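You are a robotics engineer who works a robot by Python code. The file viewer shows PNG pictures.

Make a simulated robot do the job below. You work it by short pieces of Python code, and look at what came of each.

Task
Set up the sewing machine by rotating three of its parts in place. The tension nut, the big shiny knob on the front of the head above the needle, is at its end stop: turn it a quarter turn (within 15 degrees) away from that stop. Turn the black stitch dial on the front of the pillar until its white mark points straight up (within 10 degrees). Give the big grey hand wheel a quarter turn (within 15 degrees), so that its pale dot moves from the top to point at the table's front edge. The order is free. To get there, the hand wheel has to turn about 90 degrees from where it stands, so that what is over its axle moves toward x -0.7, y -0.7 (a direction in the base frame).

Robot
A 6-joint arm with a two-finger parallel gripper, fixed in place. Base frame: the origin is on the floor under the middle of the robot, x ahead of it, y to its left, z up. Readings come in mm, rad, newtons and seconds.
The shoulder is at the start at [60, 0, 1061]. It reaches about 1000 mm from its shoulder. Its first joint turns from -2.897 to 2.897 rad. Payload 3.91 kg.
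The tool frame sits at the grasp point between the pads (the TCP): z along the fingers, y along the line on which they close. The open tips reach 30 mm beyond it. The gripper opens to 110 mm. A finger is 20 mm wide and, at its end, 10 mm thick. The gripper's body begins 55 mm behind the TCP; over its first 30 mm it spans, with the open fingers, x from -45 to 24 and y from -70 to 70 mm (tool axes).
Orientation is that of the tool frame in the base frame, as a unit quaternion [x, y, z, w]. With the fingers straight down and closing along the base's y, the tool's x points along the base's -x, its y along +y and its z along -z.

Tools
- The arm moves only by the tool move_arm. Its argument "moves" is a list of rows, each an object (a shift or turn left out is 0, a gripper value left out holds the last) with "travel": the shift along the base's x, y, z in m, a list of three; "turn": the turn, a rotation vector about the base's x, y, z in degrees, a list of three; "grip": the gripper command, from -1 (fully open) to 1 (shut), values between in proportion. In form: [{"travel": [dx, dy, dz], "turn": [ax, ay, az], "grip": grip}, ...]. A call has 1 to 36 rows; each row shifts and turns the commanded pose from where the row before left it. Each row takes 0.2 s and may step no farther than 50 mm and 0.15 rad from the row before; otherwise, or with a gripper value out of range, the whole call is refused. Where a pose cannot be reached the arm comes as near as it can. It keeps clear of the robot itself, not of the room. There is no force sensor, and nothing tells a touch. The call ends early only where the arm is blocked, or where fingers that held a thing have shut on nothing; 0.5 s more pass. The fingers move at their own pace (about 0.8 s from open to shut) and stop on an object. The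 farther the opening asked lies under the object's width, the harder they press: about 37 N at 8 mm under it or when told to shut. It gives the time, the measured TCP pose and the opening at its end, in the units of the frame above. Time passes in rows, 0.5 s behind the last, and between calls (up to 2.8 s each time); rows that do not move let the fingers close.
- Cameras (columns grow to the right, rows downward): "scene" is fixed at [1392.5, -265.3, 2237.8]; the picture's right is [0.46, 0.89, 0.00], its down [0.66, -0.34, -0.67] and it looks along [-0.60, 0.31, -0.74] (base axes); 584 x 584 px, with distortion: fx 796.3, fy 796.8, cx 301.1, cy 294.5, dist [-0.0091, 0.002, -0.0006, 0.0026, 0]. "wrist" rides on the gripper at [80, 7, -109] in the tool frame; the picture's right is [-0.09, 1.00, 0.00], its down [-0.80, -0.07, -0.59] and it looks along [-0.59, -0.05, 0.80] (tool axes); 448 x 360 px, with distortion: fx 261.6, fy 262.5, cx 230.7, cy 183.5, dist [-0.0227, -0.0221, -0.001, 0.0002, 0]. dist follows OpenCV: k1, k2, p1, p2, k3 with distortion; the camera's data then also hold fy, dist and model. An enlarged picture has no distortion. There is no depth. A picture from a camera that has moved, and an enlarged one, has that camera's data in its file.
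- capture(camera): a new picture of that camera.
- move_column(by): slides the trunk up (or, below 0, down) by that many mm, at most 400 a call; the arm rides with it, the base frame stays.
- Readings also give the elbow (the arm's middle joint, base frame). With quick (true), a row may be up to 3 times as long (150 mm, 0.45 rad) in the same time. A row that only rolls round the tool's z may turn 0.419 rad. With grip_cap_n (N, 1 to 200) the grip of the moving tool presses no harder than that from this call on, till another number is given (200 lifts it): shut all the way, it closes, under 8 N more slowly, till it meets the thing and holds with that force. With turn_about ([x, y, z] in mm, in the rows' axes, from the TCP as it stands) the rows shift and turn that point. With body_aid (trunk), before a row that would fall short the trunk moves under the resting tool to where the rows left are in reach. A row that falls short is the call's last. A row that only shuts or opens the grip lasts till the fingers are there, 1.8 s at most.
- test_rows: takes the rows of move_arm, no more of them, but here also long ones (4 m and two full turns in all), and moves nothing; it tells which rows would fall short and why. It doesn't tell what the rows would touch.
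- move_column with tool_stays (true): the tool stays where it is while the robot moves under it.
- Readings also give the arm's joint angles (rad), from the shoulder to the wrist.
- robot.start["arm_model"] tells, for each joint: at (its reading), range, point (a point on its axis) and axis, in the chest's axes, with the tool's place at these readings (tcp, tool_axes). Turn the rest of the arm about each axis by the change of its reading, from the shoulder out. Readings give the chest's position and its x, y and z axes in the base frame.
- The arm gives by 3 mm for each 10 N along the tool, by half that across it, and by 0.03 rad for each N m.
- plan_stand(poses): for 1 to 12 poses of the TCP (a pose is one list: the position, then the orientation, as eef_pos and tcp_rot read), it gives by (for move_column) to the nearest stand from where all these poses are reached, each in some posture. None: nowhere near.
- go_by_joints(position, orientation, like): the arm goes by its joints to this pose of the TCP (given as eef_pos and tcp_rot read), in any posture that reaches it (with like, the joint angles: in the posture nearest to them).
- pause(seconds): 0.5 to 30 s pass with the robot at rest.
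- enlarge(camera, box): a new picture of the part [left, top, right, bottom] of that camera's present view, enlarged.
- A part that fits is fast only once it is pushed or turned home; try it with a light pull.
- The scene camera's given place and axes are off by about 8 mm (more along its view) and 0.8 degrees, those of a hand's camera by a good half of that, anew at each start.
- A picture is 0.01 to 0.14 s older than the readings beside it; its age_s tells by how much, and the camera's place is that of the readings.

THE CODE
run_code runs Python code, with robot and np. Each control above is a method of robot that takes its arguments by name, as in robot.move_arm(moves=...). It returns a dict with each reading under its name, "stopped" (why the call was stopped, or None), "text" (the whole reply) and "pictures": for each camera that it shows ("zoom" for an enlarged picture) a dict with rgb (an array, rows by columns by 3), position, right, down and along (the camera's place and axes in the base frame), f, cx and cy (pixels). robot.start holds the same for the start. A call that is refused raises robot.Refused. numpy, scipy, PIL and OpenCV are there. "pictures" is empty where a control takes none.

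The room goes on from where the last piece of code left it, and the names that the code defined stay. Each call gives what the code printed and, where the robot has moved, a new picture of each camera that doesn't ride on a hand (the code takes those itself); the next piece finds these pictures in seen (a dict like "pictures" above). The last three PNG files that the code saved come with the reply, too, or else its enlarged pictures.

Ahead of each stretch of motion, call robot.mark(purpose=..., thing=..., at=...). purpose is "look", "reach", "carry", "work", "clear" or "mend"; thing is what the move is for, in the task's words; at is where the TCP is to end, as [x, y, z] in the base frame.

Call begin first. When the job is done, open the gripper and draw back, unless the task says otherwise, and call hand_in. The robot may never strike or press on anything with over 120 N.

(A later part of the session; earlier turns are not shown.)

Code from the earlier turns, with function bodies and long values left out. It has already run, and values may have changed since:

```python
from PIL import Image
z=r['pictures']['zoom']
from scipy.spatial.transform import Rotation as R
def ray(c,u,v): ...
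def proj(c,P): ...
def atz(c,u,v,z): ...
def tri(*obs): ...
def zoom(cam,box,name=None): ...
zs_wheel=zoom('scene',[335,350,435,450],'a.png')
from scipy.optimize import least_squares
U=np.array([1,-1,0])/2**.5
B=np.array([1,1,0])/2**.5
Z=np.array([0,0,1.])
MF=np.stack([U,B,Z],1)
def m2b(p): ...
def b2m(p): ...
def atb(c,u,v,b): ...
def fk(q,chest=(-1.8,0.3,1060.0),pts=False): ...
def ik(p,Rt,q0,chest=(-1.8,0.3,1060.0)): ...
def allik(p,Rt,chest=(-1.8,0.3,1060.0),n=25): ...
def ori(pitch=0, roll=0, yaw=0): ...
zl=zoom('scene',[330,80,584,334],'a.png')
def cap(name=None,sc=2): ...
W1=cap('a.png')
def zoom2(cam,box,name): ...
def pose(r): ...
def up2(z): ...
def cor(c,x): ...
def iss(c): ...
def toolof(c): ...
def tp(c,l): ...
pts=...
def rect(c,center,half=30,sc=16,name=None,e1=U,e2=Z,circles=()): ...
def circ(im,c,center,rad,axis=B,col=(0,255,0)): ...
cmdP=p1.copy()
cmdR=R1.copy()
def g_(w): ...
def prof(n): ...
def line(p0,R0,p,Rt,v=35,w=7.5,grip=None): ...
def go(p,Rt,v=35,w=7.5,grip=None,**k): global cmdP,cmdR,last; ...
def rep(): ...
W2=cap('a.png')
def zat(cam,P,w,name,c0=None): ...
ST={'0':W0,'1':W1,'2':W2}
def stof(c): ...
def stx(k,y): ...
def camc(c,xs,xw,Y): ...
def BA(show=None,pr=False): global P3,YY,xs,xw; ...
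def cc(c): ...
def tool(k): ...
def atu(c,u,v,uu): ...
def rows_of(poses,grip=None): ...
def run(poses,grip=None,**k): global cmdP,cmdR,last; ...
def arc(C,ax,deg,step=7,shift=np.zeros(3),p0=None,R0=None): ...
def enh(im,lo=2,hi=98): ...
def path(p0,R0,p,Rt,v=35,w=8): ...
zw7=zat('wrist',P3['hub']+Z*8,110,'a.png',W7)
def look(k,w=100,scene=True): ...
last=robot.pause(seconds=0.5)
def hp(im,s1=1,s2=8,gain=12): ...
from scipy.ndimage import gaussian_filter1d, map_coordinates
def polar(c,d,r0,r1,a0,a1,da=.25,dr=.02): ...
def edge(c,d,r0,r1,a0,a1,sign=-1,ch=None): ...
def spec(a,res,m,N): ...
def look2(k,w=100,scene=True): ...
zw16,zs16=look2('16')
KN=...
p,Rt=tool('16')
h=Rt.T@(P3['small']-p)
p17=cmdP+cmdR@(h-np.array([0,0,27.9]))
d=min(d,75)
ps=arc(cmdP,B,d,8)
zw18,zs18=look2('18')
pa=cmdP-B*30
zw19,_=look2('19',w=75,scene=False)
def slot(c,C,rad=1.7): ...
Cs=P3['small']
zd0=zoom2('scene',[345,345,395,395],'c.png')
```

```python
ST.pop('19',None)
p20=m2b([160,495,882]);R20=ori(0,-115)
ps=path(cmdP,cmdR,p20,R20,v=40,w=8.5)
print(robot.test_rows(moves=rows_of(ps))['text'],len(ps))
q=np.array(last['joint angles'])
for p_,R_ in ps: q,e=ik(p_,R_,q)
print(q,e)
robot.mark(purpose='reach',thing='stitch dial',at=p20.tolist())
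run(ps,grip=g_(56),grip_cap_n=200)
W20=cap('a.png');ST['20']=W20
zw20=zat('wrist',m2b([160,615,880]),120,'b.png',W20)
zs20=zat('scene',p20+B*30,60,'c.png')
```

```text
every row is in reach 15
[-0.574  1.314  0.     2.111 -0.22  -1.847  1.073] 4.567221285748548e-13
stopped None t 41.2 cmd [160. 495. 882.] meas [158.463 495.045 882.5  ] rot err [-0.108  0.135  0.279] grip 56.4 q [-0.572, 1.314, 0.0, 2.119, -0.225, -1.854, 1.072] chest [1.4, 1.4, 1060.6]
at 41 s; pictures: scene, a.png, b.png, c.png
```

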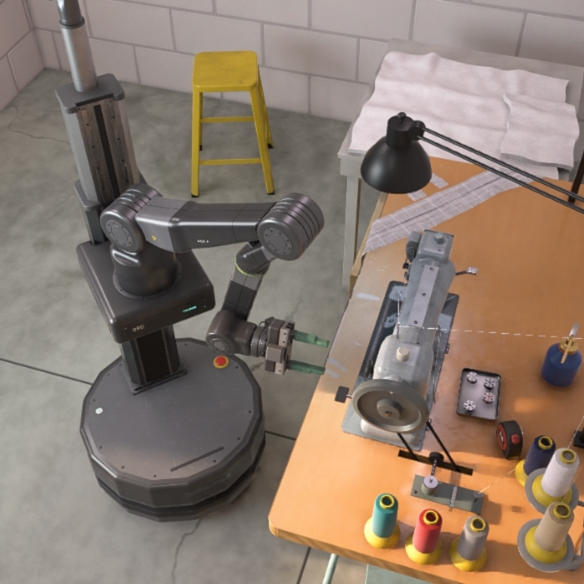

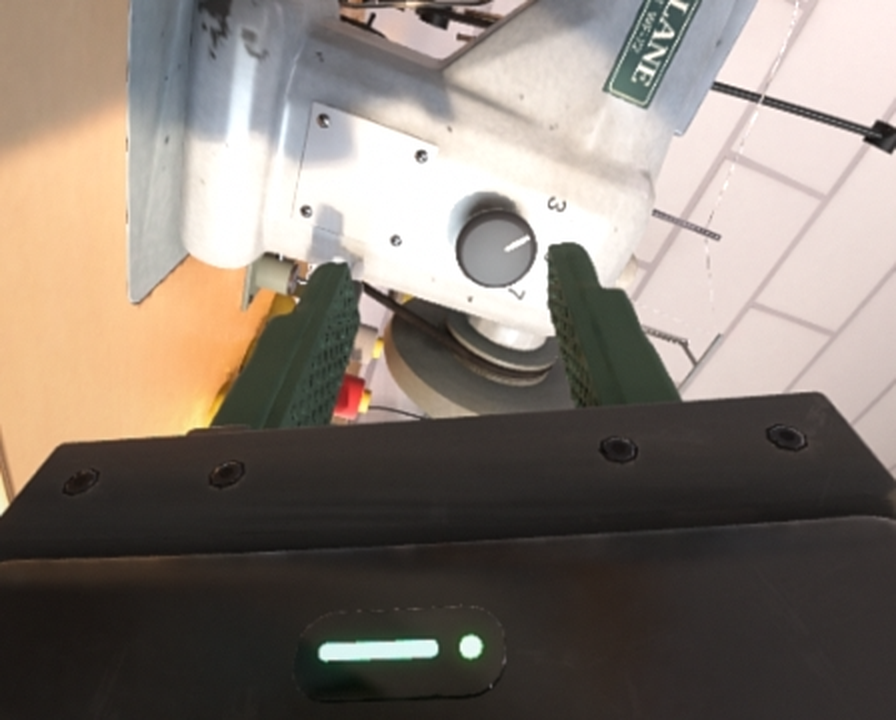

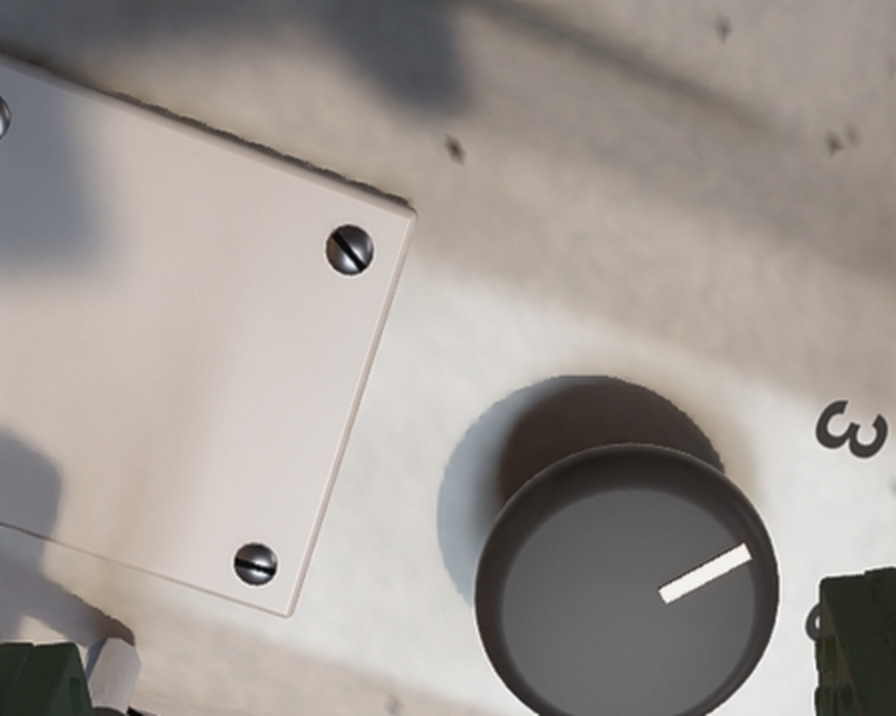

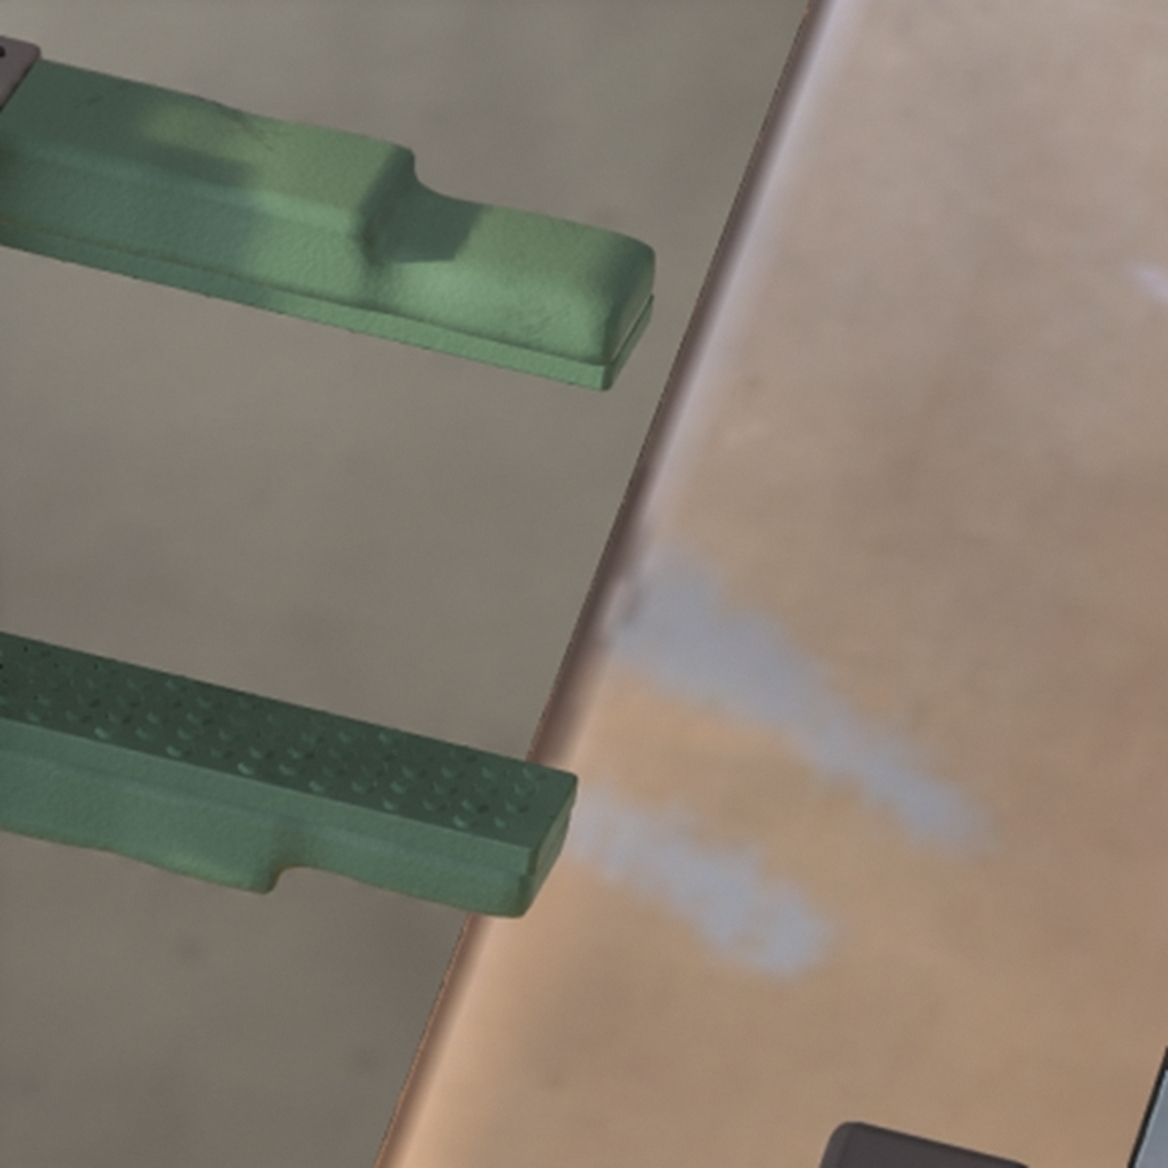

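```python
KN+=[('20',zs20,[10,-28.8,30],(579,776),3),('20',zs20,[-10,-28.8,30],(531,851),3),('20',zs20,[-10,28.8,30],(608,392),3)]
pts['mark']=[(zw20,748,551,2),(zd0,535,360,4)]
pts['pin']=[(W20,359.5,118.5,.7),(z,265,277,1.5)]
BA(show=['mark','pin','small'])
zw20b=zat('wrist',P3['mark']+U*12-Z*12,80,'a.png',W20)
im=rect(zw20b,P3['mark']+U*12-Z*12,32,14);Image.fromarray(im).save('a.png')
zw20c=zoom2('wrist',[170,115,310,227],'b.png')
zs_w2=zoom2('scene',[345,360,440,455],'c.png')
```

```text
xs [ -4.099   4.984 -19.005   0.169  -0.216  -0.133] xw [ 3.4    7.132  4.164  0.263 -0.044  0.332] rms 0.6448032790364319 max 2.15251822213213
small [-132.26   626.834  915.401] [0.226 0.334 0.21 ]
mark [170.524 618.646 923.335] [0.696 0.654 0.704]
pin [ 150.555  669.718 1039.089] [1.172 1.424 1.469]
at 41 s; pictures: a.png, b.png, c.png
```

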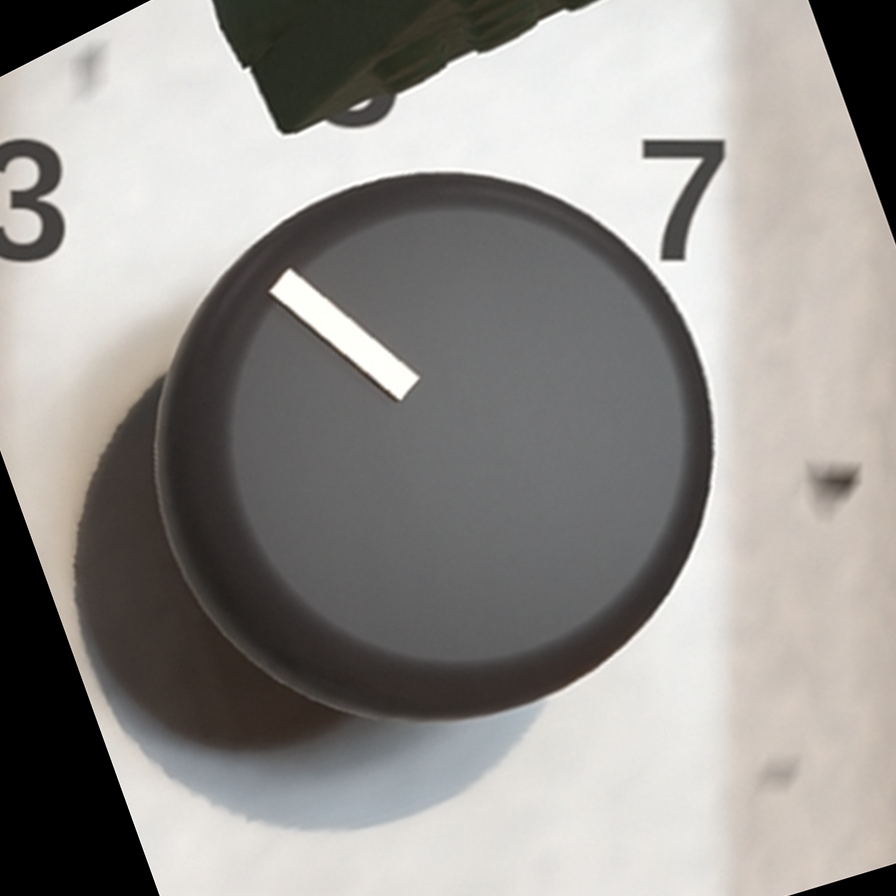

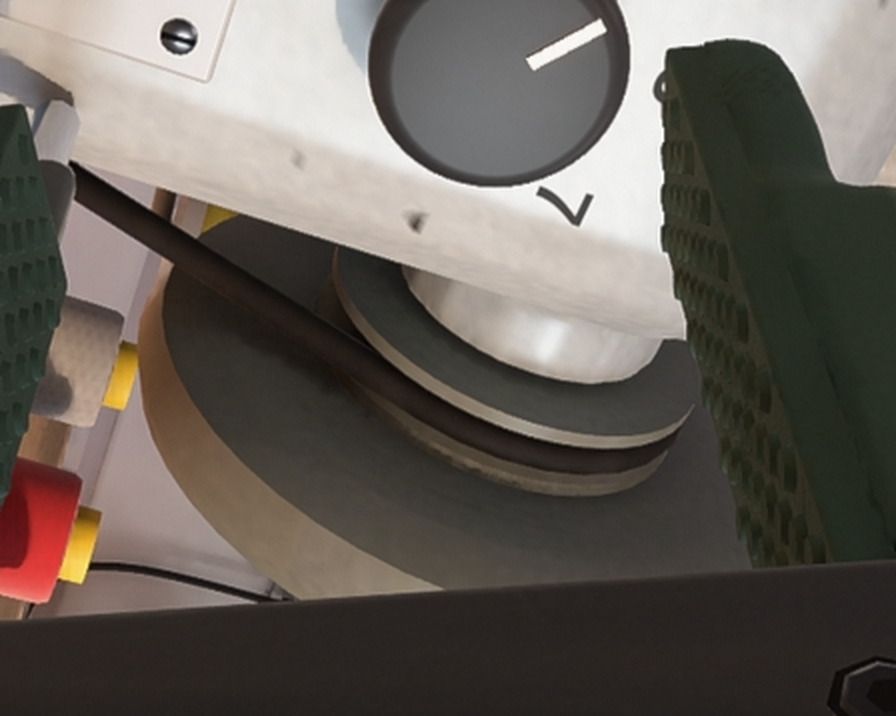

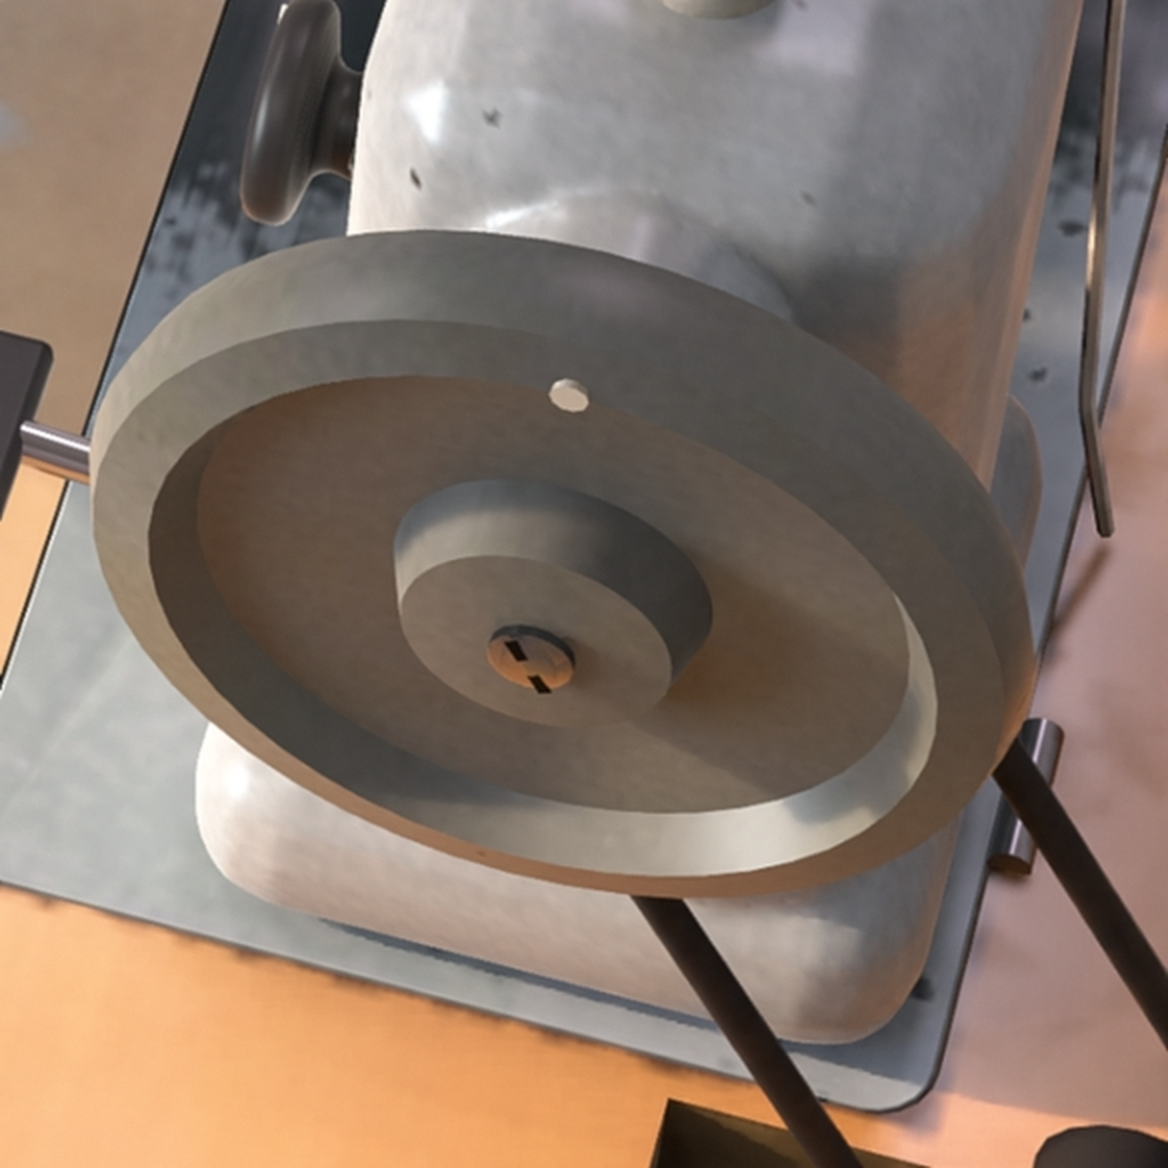

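```python
D=m2b([183.6,619.3,912.5])
p,Rt=tool('20');off=p20-p;print(b2m(off))
p21=D-B*(30-12.5)+off
def bez(P,Rs,v=35,w=8):
    P=np.array(P);t=np.linspace(0,1,200);Q=np.repeat(P[None],200,0)
    while Q.shape[1]>1: Q=Q[:,:-1]*(1-t)[:,None,None]+Q[:,1:]*t[:,None,None]
    Q=Q[:,0];s=np.r_[0,np.cumsum(np.linalg.norm(np.diff(Q,axis=0),axis=1))]
    rv=R.from_matrix(Rs[1]@Rs[0].T).as_rotvec();n=1
    while prof(n).max()*s[-1]>v or prof(n).max()*np.degrees(np.linalg.norm(rv))>w:n+=1
    return [(np.array([np.interp(f*s[-1],s,Q[:,i]) for i in range(3)]),R.from_rotvec(rv*f).as_matrix()@Rs[0]) for f in np.cumsum(prof(n))]
ps=bez([cmdP,p21-B*55,p21],[cmdR,cmdR],v=22)
robot.mark(purpose='reach',thing='stitch dial',at=p21.tolist())
run(ps)
W21=cap('a.png');ST['21']=W21;print(b2m(toolof(W21)[0]))
zw21=zat('wrist',D,150,'b.png',W21)
zs21=zat('scene',D,60,'c.png')
```

```text
[-0.822 -0.97  -1.029]
stopped None t 43.0 cmd [182.778 600.83  911.471] meas [182.858 600.051 911.9  ] rot err [-0.102  0.328  0.312] grip 56.4 q [-0.572, 1.169, 0.0, 1.881, -0.218, -1.48, 1.157] chest [1.6, 1.4, 1060.6]
[184.826 601.419 913.755]
at 43 s; pictures: scene, a.png, b.png, c.png
```

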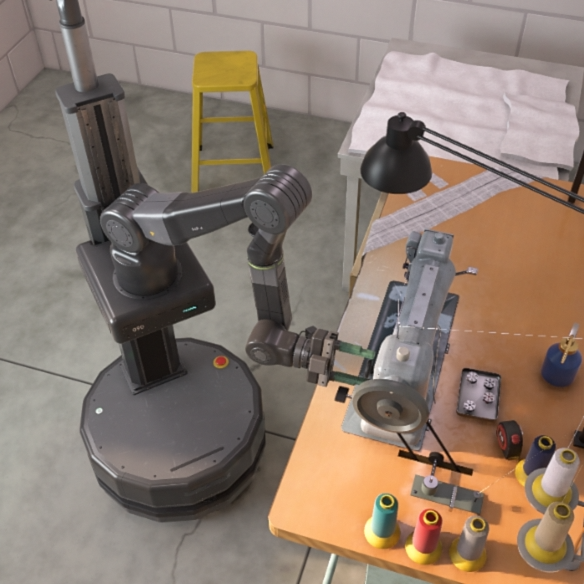

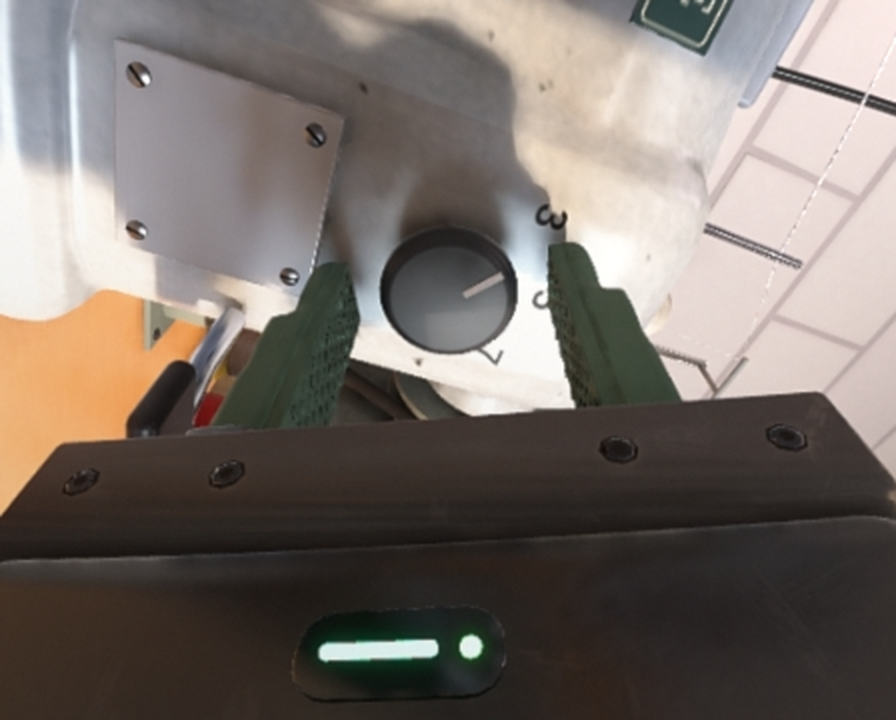

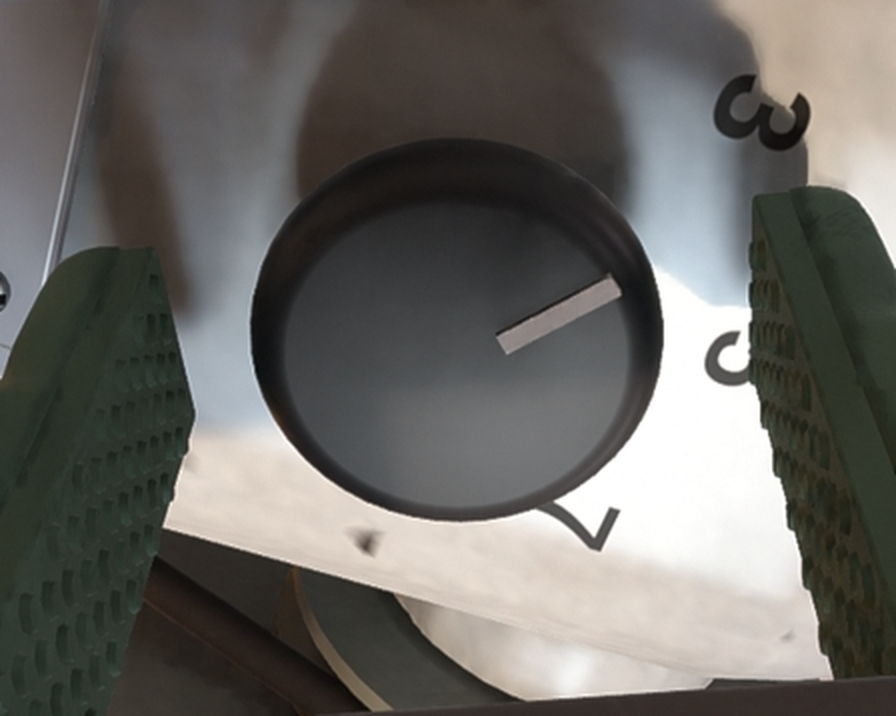

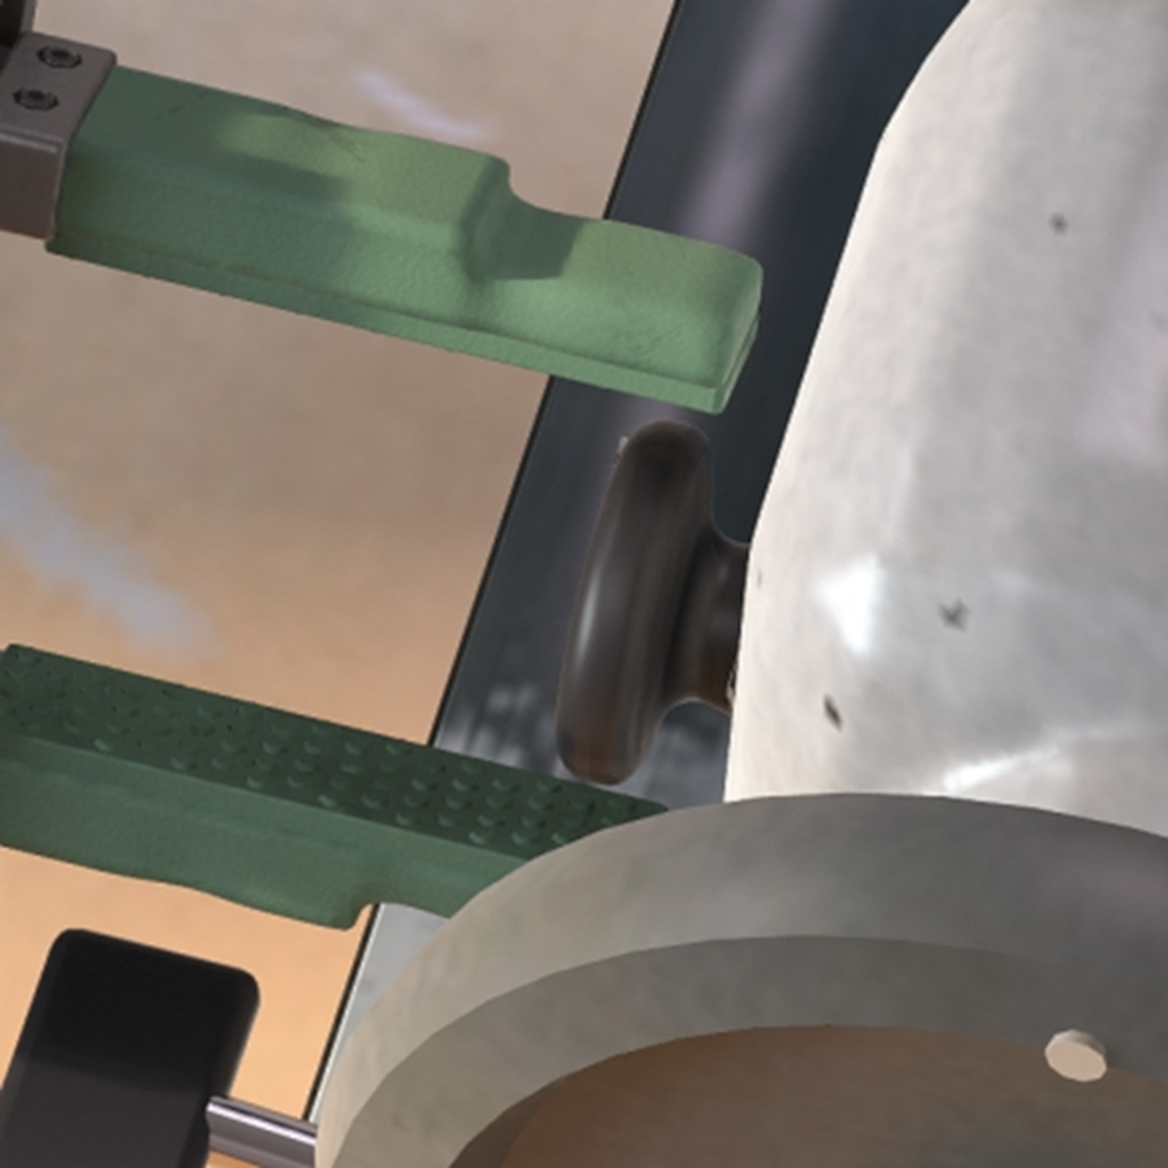

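```python
pts['mark']+=[(zw21,617,286,2)];pts['mark2']=[(zw20,664,596,2),(zw21,503,345,2)]
pts['dial']=[(zw20c,498,71,3),(zw21,457,356,3)]
pts['lever']=[(W21,97,192,2),(zs21,210,1118,5)]
KN+=[('21',zs21,[-10,28.8,30],(723,415),3),('21',zw21,[10,-28.8,30],(155,246),2),('21',zw21,[10,28.8,30],(753,195),2)]
BA(show=['mark','mark2','dial','lever'])
v=P3['mark']-P3['mark2'];ang=np.degrees(np.arctan2(-v@U,v@Z));print('mark angle',ang)
o,d=ray(cc(zw21),457,356);Dc=o+d*((P3['mark']@B+.7)-o@B)/(d@B)
p,Rt=tool('21');h=Rt.T@(Dc-p);print(h)
assert np.abs(h[:2]).max()<3
robot.mark(purpose='work',thing='stitch dial',at=cmdP.tolist())
pc=cmdP+cmdR@np.array([h[0],h[1],0])
run([(pc,cmdR)]*3,grip=1,grip_cap_n=22)
run(arc(cmdP,B,50,7))
W22=cap();zw22=zat('wrist',D,150,'a.png',W22)
Image.fromarray(rect(zw22,Dc,32,14)).save('b.png')
```

```text
xs [ -4.536   8.332 -16.926   0.266  -0.194  -0.193] xw [3.273 6.941 3.992 0.184 0.002 0.318] rms 0.7849470721048367 max 5.4142994076765945
mark [171.153 618.966 923.993] [0.482 0.556 0.474]
mark2 [180.11  618.665 916.256] [1.496 3.151 0.78 ]
dial [184.225 621.858 913.004] [2.075 4.221 0.885]
lever [220.023 591.49  853.751] [0.889 0.696 0.948]
mark angle 49.18138371330207
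[ 1.276 -0.181 18.808]
stopped None t 43.9 cmd [181.698 600.83  910.768] meas [182.716 599.909 912.5  ] rot err [-0.268 -0.33  -0.158] grip 39.5 q [-0.579, 1.171, 0.0, 1.878, -0.204, -1.48, 1.148] chest [1.5, 1.3, 1060.7]
stopped None t 46.1 cmd [181.698 600.83  910.768] meas [181.231 600.404 911.3  ] rot err [ 0.096 -0.036  0.02 ] grip 39.4 q [-0.578, 1.171, 0.0, 1.878, -0.209, -1.48, 2.025] chest [1.2, 0.0, 1061.6]
at 46 s; pictures: scene, a.png, b.png
```

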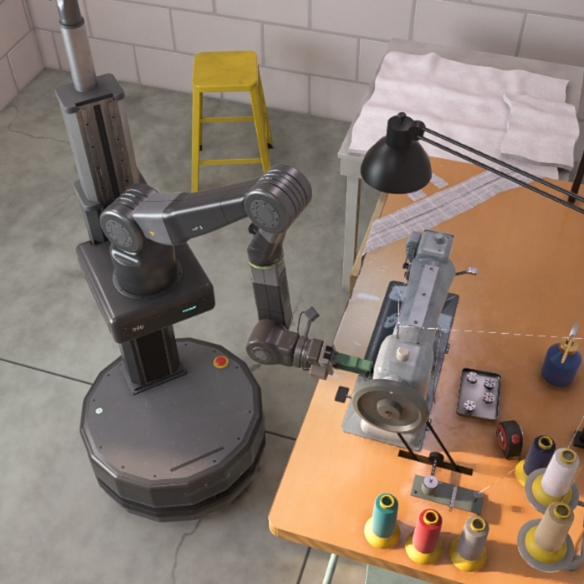

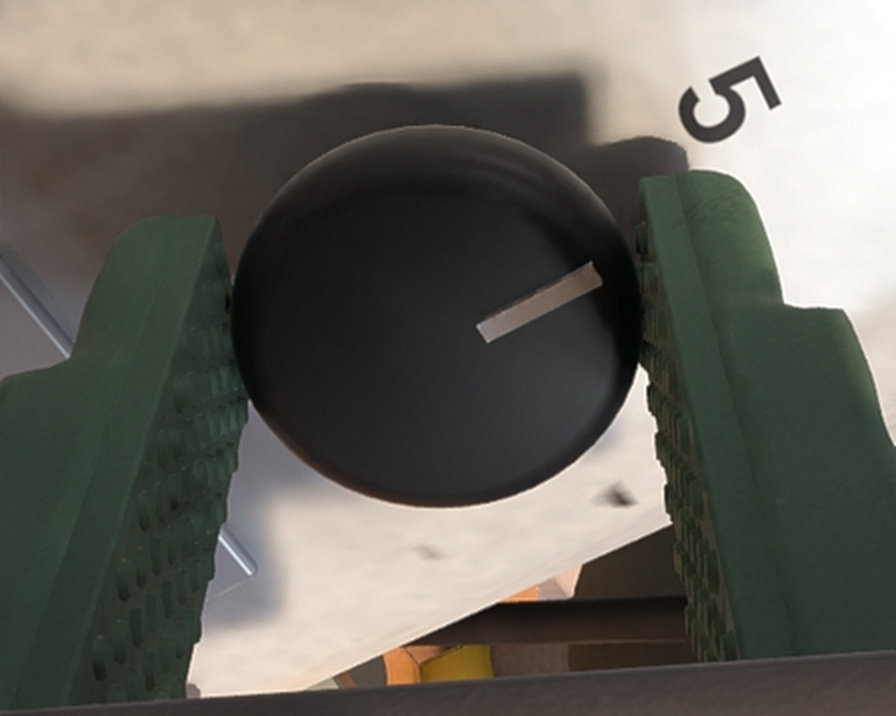

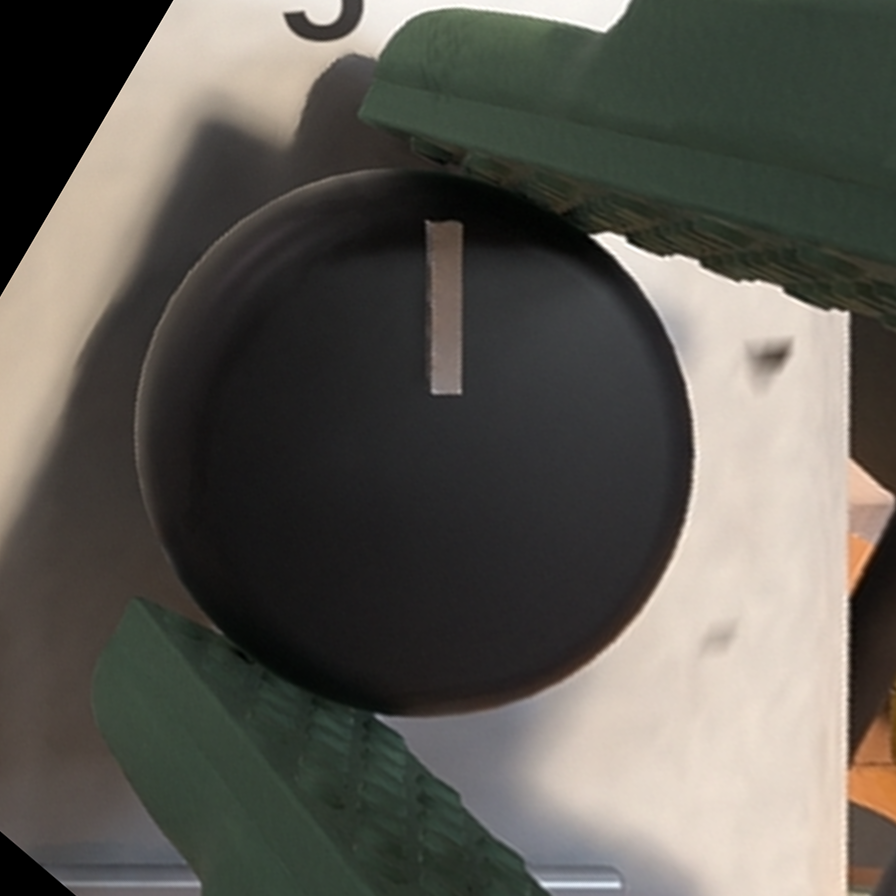

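```python
pts.pop('dial');pts.pop('mark2');KN=[k for k in KN if not(k[0]=='21' and k[1] is zs21)]
BA(show=['mark','lever','pin'])
CI={'back':[(zs_w2,[(430,230),(300,246),(200,290),(130,355),(600,250),(790,322),(920,420),(1010,540)]),(zw20c,[(200,240),(165,305),(185,385),(250,470),(340,540),(440,587)])],
'out':[(zs_w2,[(410,320),(300,330),(200,366),(120,440),(95,520),(150,660),(300,785),(480,862),(700,898),(850,878),(960,812)]),(zw20c,[(140,350),(165,455),(220,530),(295,598)])],
'ridge':[(zs_w2,[(410,376),(300,387),(200,437),(149,540),(200,665),(330,780),(480,843),(690,876),(850,835),(936,705),(900,595)])],
'floor':[(zs_w2,[(197,510),(240,615),(400,745),(690,812),(830,778),(910,655)])],
'hub':[(zs_w2,[(400,610),(500,555),(620,590),(672,670),(570,727),(440,680)])],
'pul':[(zw20c,[(337,262),(365,315),(450,388),(600,435),(690,405)])],
'pul2':[(zw20c,[(370,410),(450,462),(580,496),(660,465)])]}
nm=list(CI)
def f(x):
    res=[]
    for i,n in enumerate(nm):
        for c,pp in CI[n]:
            a=np.linspace(0,2*np.pi,721)
            P=np.stack([np.full_like(a,x[2+2*i]),x[0]+x[3+2*i]*np.cos(a),x[1]+x[3+2*i]*np.sin(a)],1)@MF.T
            uv=proj(cc(c),P)
            for q_ in pp:
                j=np.argmin(np.linalg.norm(uv[:-1]-q_,axis=1));t=uv[j+1]-uv[j];t/=np.linalg.norm(t);d_=q_-uv[j];res.append(t[0]*d_[1]-t[1]*d_[0])
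    return np.array(res)
r_=least_squares(f,[692,950,280,85,295,85,300,75,285,70,305,25,255,45,265,45])
print(r_.x[:2],dict(zip(nm,r_.x[2:].reshape(-1,2).round(1).tolist())),np.round(r_.fun))
WX=r_.x
print('dot',atu(zs_w2,568,397,WX[6]+1))
print('thread',[atu(z,*p_,150) for p_ in [(265,281),(400,291)]])
```

```text
xs [ -1.425   5.789 -18.217   0.184  -0.29   -0.227] xw [ 3.376  6.856  3.98   0.155 -0.03   0.314] rms 0.7765556595462064 max 4.905940958049271
mark [171.408 619.325 924.059] [0.518 0.638 0.487]
pin [ 151.397  670.438 1040.02 ] [1.052 1.416 1.365]
lever [219.945 591.782 853.608] [0.905 0.731 0.964]
[693.267 953.431] {'back': [282.1, 74.0], 'out': [299.7, 73.3], 'ridge': [301.9, 63.6], 'floor': [293.7, 57.7], 'hub': [304.0, 22.1], 'pul': [261.6, 41.4], 'pul2': [276.9, 41.9]} [ 1. -0. -2.  6.  3.  3. -3. -2.  5.  3.  1. -1. -2.  0.  3.  1. -3. -5.
 -1.  1. -1. -4. -2.  0.  0. -7.  0. -1. -6. -2.  0. -1.  0. -1.  2. -1.
  2. -2. -0.  3.  1. -2.  0.  1.  0. -0. -1. -1.  3. -1.  0.  1. -3.  1.
 -1.  1.  1.  0.  0. -1.  0.]
dot [ 302.942  692.864 1017.689]
thread [array([ 150.   ,  670.902, 1031.718]), array([ 150.   ,  778.854, 1058.236])]
at 46 s; pictures: none, as the robot has not moved
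```

```python
E,e=tri((cc(W1),415,100.5),(cc(W20),441,68.5));print('lamp elbow',b2m(E),e)
Bs,e=tri((cc(W1),216,124),(cc(W2),115,58.5));print('lamp base',b2m(Bs),e)
def plane(c,a,b):
    o,d1=ray(cc(c),*a);_,d2=ray(cc(c),*b);n=np.cross(d1,d2);return o,n/np.linalg.norm(n)
o,n=plane(zl,(208,121),(584,287));print('elbow off scene plane',(E-o)@n)
o1,n1=plane(W1,(423,97.5),(448,89.5));oo,dd=ray(cc(zl),200,116);J=oo+dd*((o1-oo)@n1)/(dd@n1);print('head joint',b2m(J))
nv=np.cross(E-Bs,Z);J2=oo+dd*((E-oo)@nv)/(dd@nv);print('head joint by plane',b2m(J2),np.linalg.norm(E-Bs),np.linalg.norm(J-E),np.linalg.norm(J2-E))
AX=m2b([292,693.3,953.4])
def wpose(th,rr=82,roll=-180,lean=0):
    # th: elevation of the grip point from the front (0) over the top (90)
    t=np.radians(th);return AX+rr*(-B*np.cos(t)+Z*np.sin(t)),ori(th+lean,roll)
ch=(1.2,1,1061)
for roll in [-180,0]:
  for qq in allik(*wpose(100,roll=roll),ch):
    print('roll',roll);q=qq
    for th in range(100,-1,-2):
        q,e=ik(*wpose(th,roll=roll),q,ch)
        if th%10==0: print(th,q,round(e,1))
```

```text
lamp elbow [  52.603  977.361 1336.568] [0.4481129967882084, 0.4481129967879316]
lamp base [ 114.846 1085.539  840.139] [0.8592693187488893, 0.8592693187488998]
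elbow off scene plane -3.470336636665177
head joint [-145.099  616.14  1287.08 ]
head joint by plane [-156.111  614.617 1279.15 ] 511.8766782150271 414.74768181999974 422.42347478539375
roll -180
100 [-0.532  1.178  0.     0.361 -0.045  1.771 -0.259] 0.0
90 [-0.514  1.019  0.     0.66  -0.001  1.462 -0.271] 0.0
80 [-0.493  0.902  0.     0.889  0.053  1.184 -0.308] 0.0
70 [-0.469  0.814  0.     1.078  0.133  0.921 -0.38 ] 0.0
60 [-0.44   0.754  0.     1.231  0.272  0.677 -0.516] 0.0
50 [-0.4    0.721  0.     1.34   0.548  0.481 -0.797] 0.0
40 [-0.324  0.718  0.     1.405  1.067  0.399 -1.341] 0.0
30 [-0.215  0.755  0.     1.478  1.683  0.49  -2.009] 0.0
20 [-0.137  0.833  0.     1.555  2.073  0.704 -2.449] 0.0
10 [-0.096  0.938  0.     1.594  2.266  0.955 -2.68 ] 0.0
0 [-0.078  1.058  0.     1.589  2.37   1.201 -2.805] 0.0
roll 0
100 [-0.532  1.178  0.     0.362 -0.045  1.771  2.883] 0.0
90 [-0.514  1.019  0.     0.661 -0.001  1.462  2.87 ] 0.0
80 [-0.493  0.902  0.     0.89   0.053  1.184  2.833] 0.0
70 [-0.469  0.814  0.     1.078  0.133  0.92   2.762] 0.0
60 [-0.44   0.754  0.     1.231  0.272  0.677  2.625] 0.0
50 [-0.4    0.721  0.     1.34   0.548  0.481  2.344] 0.0
40 [-0.324  0.718  0.     1.406  1.068  0.399  1.8  ] 0.0
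30 [-0.215  0.755  0.     1.478  1.684  0.49   1.132] 0.0
20 [-0.137  0.833  0.     1.555  2.073  0.704  0.692] 0.0
10 [-0.096  0.938  0.     1.594  2.267  0.955  0.462] 0.0
0 [-0.078  1.058  0.     1.589  2.37   1.201  0.337] 0.0
at 46 s; pictures: none, as the robot has not moved
```

```python
ch=np.array([1.3,1,1060.5])
TH0=95
pe,Re=wpose(TH0,rr=122)
qa,_=ik(cmdP,cmdR,last['joint angles'],ch);qe,e=ik(pe,Re,[-.52,1.1,0,.45,0,1.6,-.26],ch);print(qa,qe,e)
CP=np.array([cmdP,cmdP-B*75,m2b([250,520,1075]),m2b([292,690,1125]),pe])
t=np.linspace(0,1,300);Q=np.repeat(CP[None],300,0)
while Q.shape[1]>1: Q=Q[:,:-1]*(1-t)[:,None,None]+Q[:,1:]*t[:,None,None]
Q=Q[:,0];s_=np.r_[0,np.cumsum(np.linalg.norm(np.diff(Q,axis=0),axis=1))];print('len',s_[-1])
n=23;fs=np.cumsum(prof(n));q=qa.copy();ps=[];qs=[]
sa=qa[1]+qa[3]+qa[5];se=qe[1]+qe[3]+qe[5]
for f_ in fs:
    P=np.array([np.interp(f_*s_[-1],s_,Q[:,i]) for i in range(3)])
    g=np.clip((f_-.06)/.94,0,1)
    j5=np.interp(g,[0,.35,.75,1],[qa[4],0,0,qe[4]]);j7=qa[6]+g*(qe[6]-qa[6]);sm=sa+g*(se-sa)
    mk=lambda x:np.array([x[0],x[1],0,x[2],j5,sm-x[1]-x[2],j7])
    r_=least_squares(lambda x:fk(mk(x),ch)[0]-P,q[[0,1,3]]);q=mk(r_.x);ps.append(fk(q,ch));qs.append(q)
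ps=[(p_,R.from_matrix(R_).as_matrix()) for p_,R_ in ps];ps[-1]=(pe,Re)
def gpts(w):
    L=[]
    for sg in(-1,1):
        L+=[[x,sg*(w/2+y),z_] for x in(-10,0,10) for z_ in np.linspace(-55,30,9) for y in (0,10 if z_>5 else 15)]
    L+=[[x,y,z_] for x in(-45,0,24) for y in np.linspace(-75,75,7) for z_ in(-55,-85,-120)]
    L+=[[x,y,z_] for x in(65,112) for y in(-20,30) for z_ in(-92,-145)]
    L+=[[50*np.cos(a),50*np.sin(a),z_] for a in np.arange(0,6.28,.8) for z_ in(-150,-205,-250)]
    return np.array(L,float)
def bx(P,lo,hi): return np.linalg.norm(np.maximum(0,np.maximum(np.array(lo)-P,P-np.array(hi))),axis=1).min()
def clear(p,Rt,w):
    P=(p+gpts(w)@Rt.T)@MF;rr=np.hypot(P[:,1]-693.3,P[:,2]-953.4)
    cy=lambda u0,u1,r0:np.hypot(np.maximum(0,np.maximum(u0-P[:,0],P[:,0]-u1)),np.maximum(0,rr-r0)).min()
    dl=np.hypot(np.maximum(0,np.hypot(P[:,0]-183,P[:,2]-912)-20),np.maximum(0,619-P[:,1])).min()
    return np.array([bx(P,[-180,637,700],[232,750,1025]),bx(P,[145,664,1000],[158,1100,1100]),dl,cy(282,303,74),cy(258,282,44),bx(P,[200,560,845],[240,640,862]),bx(P,[-400,505,700],[500,1200,762])]).round()
pr=cmdR
for (p_,R_),q in zip(ps,qs):
    print(b2m(p_).round(),q.round(2),clear(p_,R_,50),round(R.from_matrix(R_@pr.T).magnitude(),3));pr=R_
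print(robot.test_rows(moves=rows_of(ps))['text'])
for th in [95,70,50,30,5]: print(th,clear(*wpose(th),50))
```

```text
[-0.58   1.175  0.     1.878 -0.206 -1.483  2.025] [-0.524  1.085  0.     0.425 -0.023  1.716 -0.263] 2.8784046607623377e-13
len 325.5088053789278
[182. 595. 911.] [-0.58  1.17  0.    1.89 -0.21 -1.5   2.02] [12. 72.  4. 76. 58. 20. 62.] 0.004
[184. 582. 915.] [-0.57  1.16  0.    1.93 -0.21 -1.53  2.02] [25. 78.  7. 75. 63. 28. 66.] 0.009
[187. 571. 924.] [-0.57  1.09  0.    1.98 -0.18 -1.42  1.91] [34. 81. 20. 75. 68. 27. 81.] 0.143
[193. 563. 936.] [-0.57  1.01  0.    2.02 -0.15 -1.3   1.8 ] [ 39.  81.  29.  74.  71.  33. 102.] 0.144
[198. 558. 949.] [-0.57  0.92  0.    2.03 -0.12 -1.14  1.69] [ 41.  81.  37.  72.  72.  45. 126.] 0.142
[205. 556. 962.] [-0.57  0.83  0.    2.03 -0.09 -0.97  1.57] [ 40.  80.  42.  70.  72.  57. 148.] 0.138
[211. 556. 976.] [-0.57  0.75  0.    2.01 -0.06 -0.78  1.46] [ 38.  79.  48.  67.  71.  69. 167.] 0.132
[217. 559. 989.] [-0.57  0.68  0.    1.97 -0.03 -0.59  1.35] [ 34.  79.  56.  63.  70.  81. 181.] 0.126
[ 224.  563. 1002.] [-0.57  0.62  0.    1.92 -0.   -0.4   1.24] [ 30.  78.  65.  59.  68.  94. 194.] 0.12
[ 230.  568. 1015.] [-0.56  0.58  0.    1.86  0.   -0.22  1.12] [ 24.  77.  76.  55.  67. 106. 206.] 0.133
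[ 237.  574. 1027.] [-0.55  0.56  0.    1.78  0.   -0.04  1.01] [ 18.  77.  86.  51.  66. 119. 219.] 0.135
[ 243.  582. 1038.] [-0.54  0.55  0.    1.7   0.    0.13  0.9 ] [ 14.  75.  98.  47.  65. 132. 231.] 0.135
[ 249.  591. 1049.] [-0.54  0.55  0.    1.62  0.    0.3   0.78] [ 13.  67. 109.  45.  65. 146. 244.] 0.135
[ 255.  601. 1059.] [-0.53  0.57  0.    1.52  0.    0.46  0.67] [ 16.  61. 117.  43.  64. 159. 255.] 0.135
[ 261.  611. 1067.] [-0.53  0.59  0.    1.42  0.    0.62  0.56] [ 20.  56. 123.  42.  64. 171. 266.] 0.136
[ 266.  623. 1075.] [-0.52  0.63  0.    1.3   0.    0.78  0.45] [ 26.  54. 129.  41.  64. 183. 276.] 0.136
[ 272.  635. 1082.] [-0.52  0.68  0.    1.19  0.    0.93  0.33] [ 30.  54. 133.  40.  65. 192. 285.] 0.137
[ 277.  649. 1087.] [-0.52  0.73  0.    1.06 -0.    1.08  0.22] [ 35.  56. 138.  39.  65. 196. 292.] 0.14
[ 282.  663. 1091.] [-0.52  0.8   0.    0.92 -0.01  1.23  0.11] [ 38.  59. 141.  39.  65. 200. 297.] 0.14
[ 286.  677. 1092.] [-0.52  0.88  0.    0.78 -0.01  1.39 -0.  ] [ 40.  64. 143.  37.  64. 202. 298.] 0.14
[ 290.  691. 1089.] [-0.52  0.97  0.    0.62 -0.02  1.54 -0.12] [ 40.  67. 142.  34.  61. 202. 296.] 0.14
[ 292.  701. 1080.] [-0.52  1.05  0.    0.48 -0.02  1.67 -0.22] [ 35.  68. 136.  27.  53. 196. 288.] 0.126
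[ 292.  704. 1075.] [-0.52  1.09  0.    0.42 -0.02  1.72 -0.26] [ 32.  64. 131.  23.  48. 192. 282.] 0.056
every row is in reach
95 [ 23.  59.  98.  14.   8. 153. 242.]
70 [ 20.  59.  94.  14.   8. 140. 237.]
50 [ 20.  64.  85.  14.   8. 127. 225.]
30 [ 23.  89.  74.  14.   8. 110. 182.]
5 [ 25. 106.  60.  14.   8.  54.  95.]
at 46 s; pictures: scene
```

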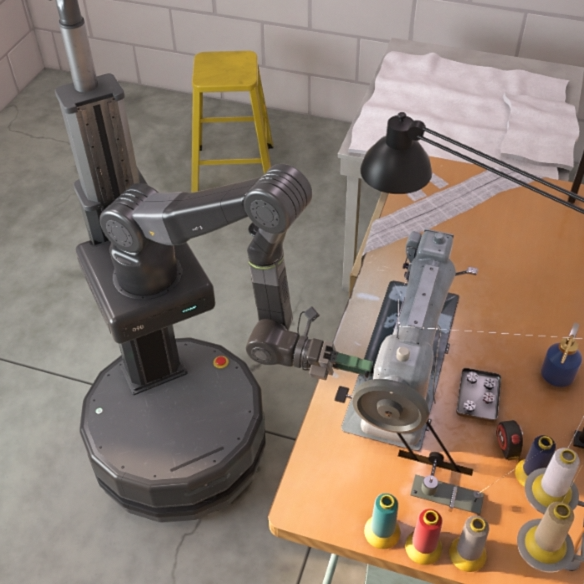

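```python
pb=cmdP-B*22
qa,_=ik(pb,cmdR,last['joint angles'],ch)
CP=np.array([pb,pb-B*45+Z*10,m2b([275,525,1090]),m2b([292,690,1125]),pe])
t=np.linspace(0,1,300);Q=np.repeat(CP[None],300,0)
while Q.shape[1]>1: Q=Q[:,:-1]*(1-t)[:,None,None]+Q[:,1:]*t[:,None,None]
Q=Q[:,0];s_=np.r_[0,np.cumsum(np.linalg.norm(np.diff(Q,axis=0),axis=1))]
n=23;fs=np.cumsum(prof(n));q=qa.copy();ps=[];qs=[]
for g in fs:
    P=np.array([np.interp(g*s_[-1],s_,Q[:,i]) for i in range(3)])
    j5=np.interp(g,[0,.35,.75,1],[qa[4],0,0,qe[4]]);j7=qa[6]+g*(qe[6]-qa[6]);sm=sa+g*(se-sa)
    mk=lambda x:np.array([x[0],x[1],0,x[2],j5,sm-x[1]-x[2],j7])
    r_=least_squares(lambda x:fk(mk(x),ch)[0]-P,q[[0,1,3]]);q=mk(r_.x);ps.append(fk(q,ch));qs.append(q)
ps=[(p_,R.from_matrix(R_).as_matrix()) for p_,R_ in ps];ps[-1]=(pe,Re)
cl=np.array([clear(*p_,50) for p_ in ps]);print(cl.min(0),np.array(qs)[:,5].round(2))
tt=robot.test_rows(moves=rows_of([(pb,cmdR)]+ps))['text'];print(tt)
assert cl.min()>10 and tt.startswith('every')
robot.mark(purpose='clear',thing='stitch dial',at=pb.tolist())
run([(cmdP,cmdR)]*2+path(cmdP,cmdR,pb,cmdR,v=12),grip=g_(50),grip_cap_n=200)
W23=cap();zw23=zat('wrist',D,130,'a.png',W23);Image.fromarray(rect(zw23,Dc,32,14)).save('a.png')
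robot.mark(purpose='reach',thing='hand wheel',at=pe.tolist())
run(ps,grip=[g_(50)]*12+[g_(42)]*11)
W24=cap('b.png');ST['24']=W24;print(b2m(toolof(W24)[0]))
zs24=zat('scene',AX+Z*50,110,'c.png')
```

```text
[16. 59. 16. 23. 48. 25. 66.] [-1.51 -1.42 -1.29 -1.14 -0.98 -0.8  -0.62 -0.44 -0.26 -0.09  0.07  0.23
  0.39  0.54  0.69  0.84  0.98  1.12  1.27  1.41  1.55  1.67  1.72]
every row is in reach
stopped None t 47.5 cmd [181.698 578.83  910.768] meas [180.524 579.615 911.5  ] rot err [-0.064 -0.017  0.132] grip 50.3 q [-0.565, 1.175, 0.0, 1.936, -0.22, -1.538, 2.012] chest [1.6, 0.5, 1061.5]
stopped None t 52.5 cmd [ 292.     703.933 1074.936] meas [ 292.459  704.844 1075.1  ] rot err [ 0.018 -0.047 -0.032] grip 42.3 q [-0.522, 1.086, 0.0, 0.419, -0.023, 1.719, -0.265] chest [1.8, 2.0, 1061.6]
[ 293.828  705.312 1076.377]
at 52 s; pictures: scene, a.png, b.png, c.png
```

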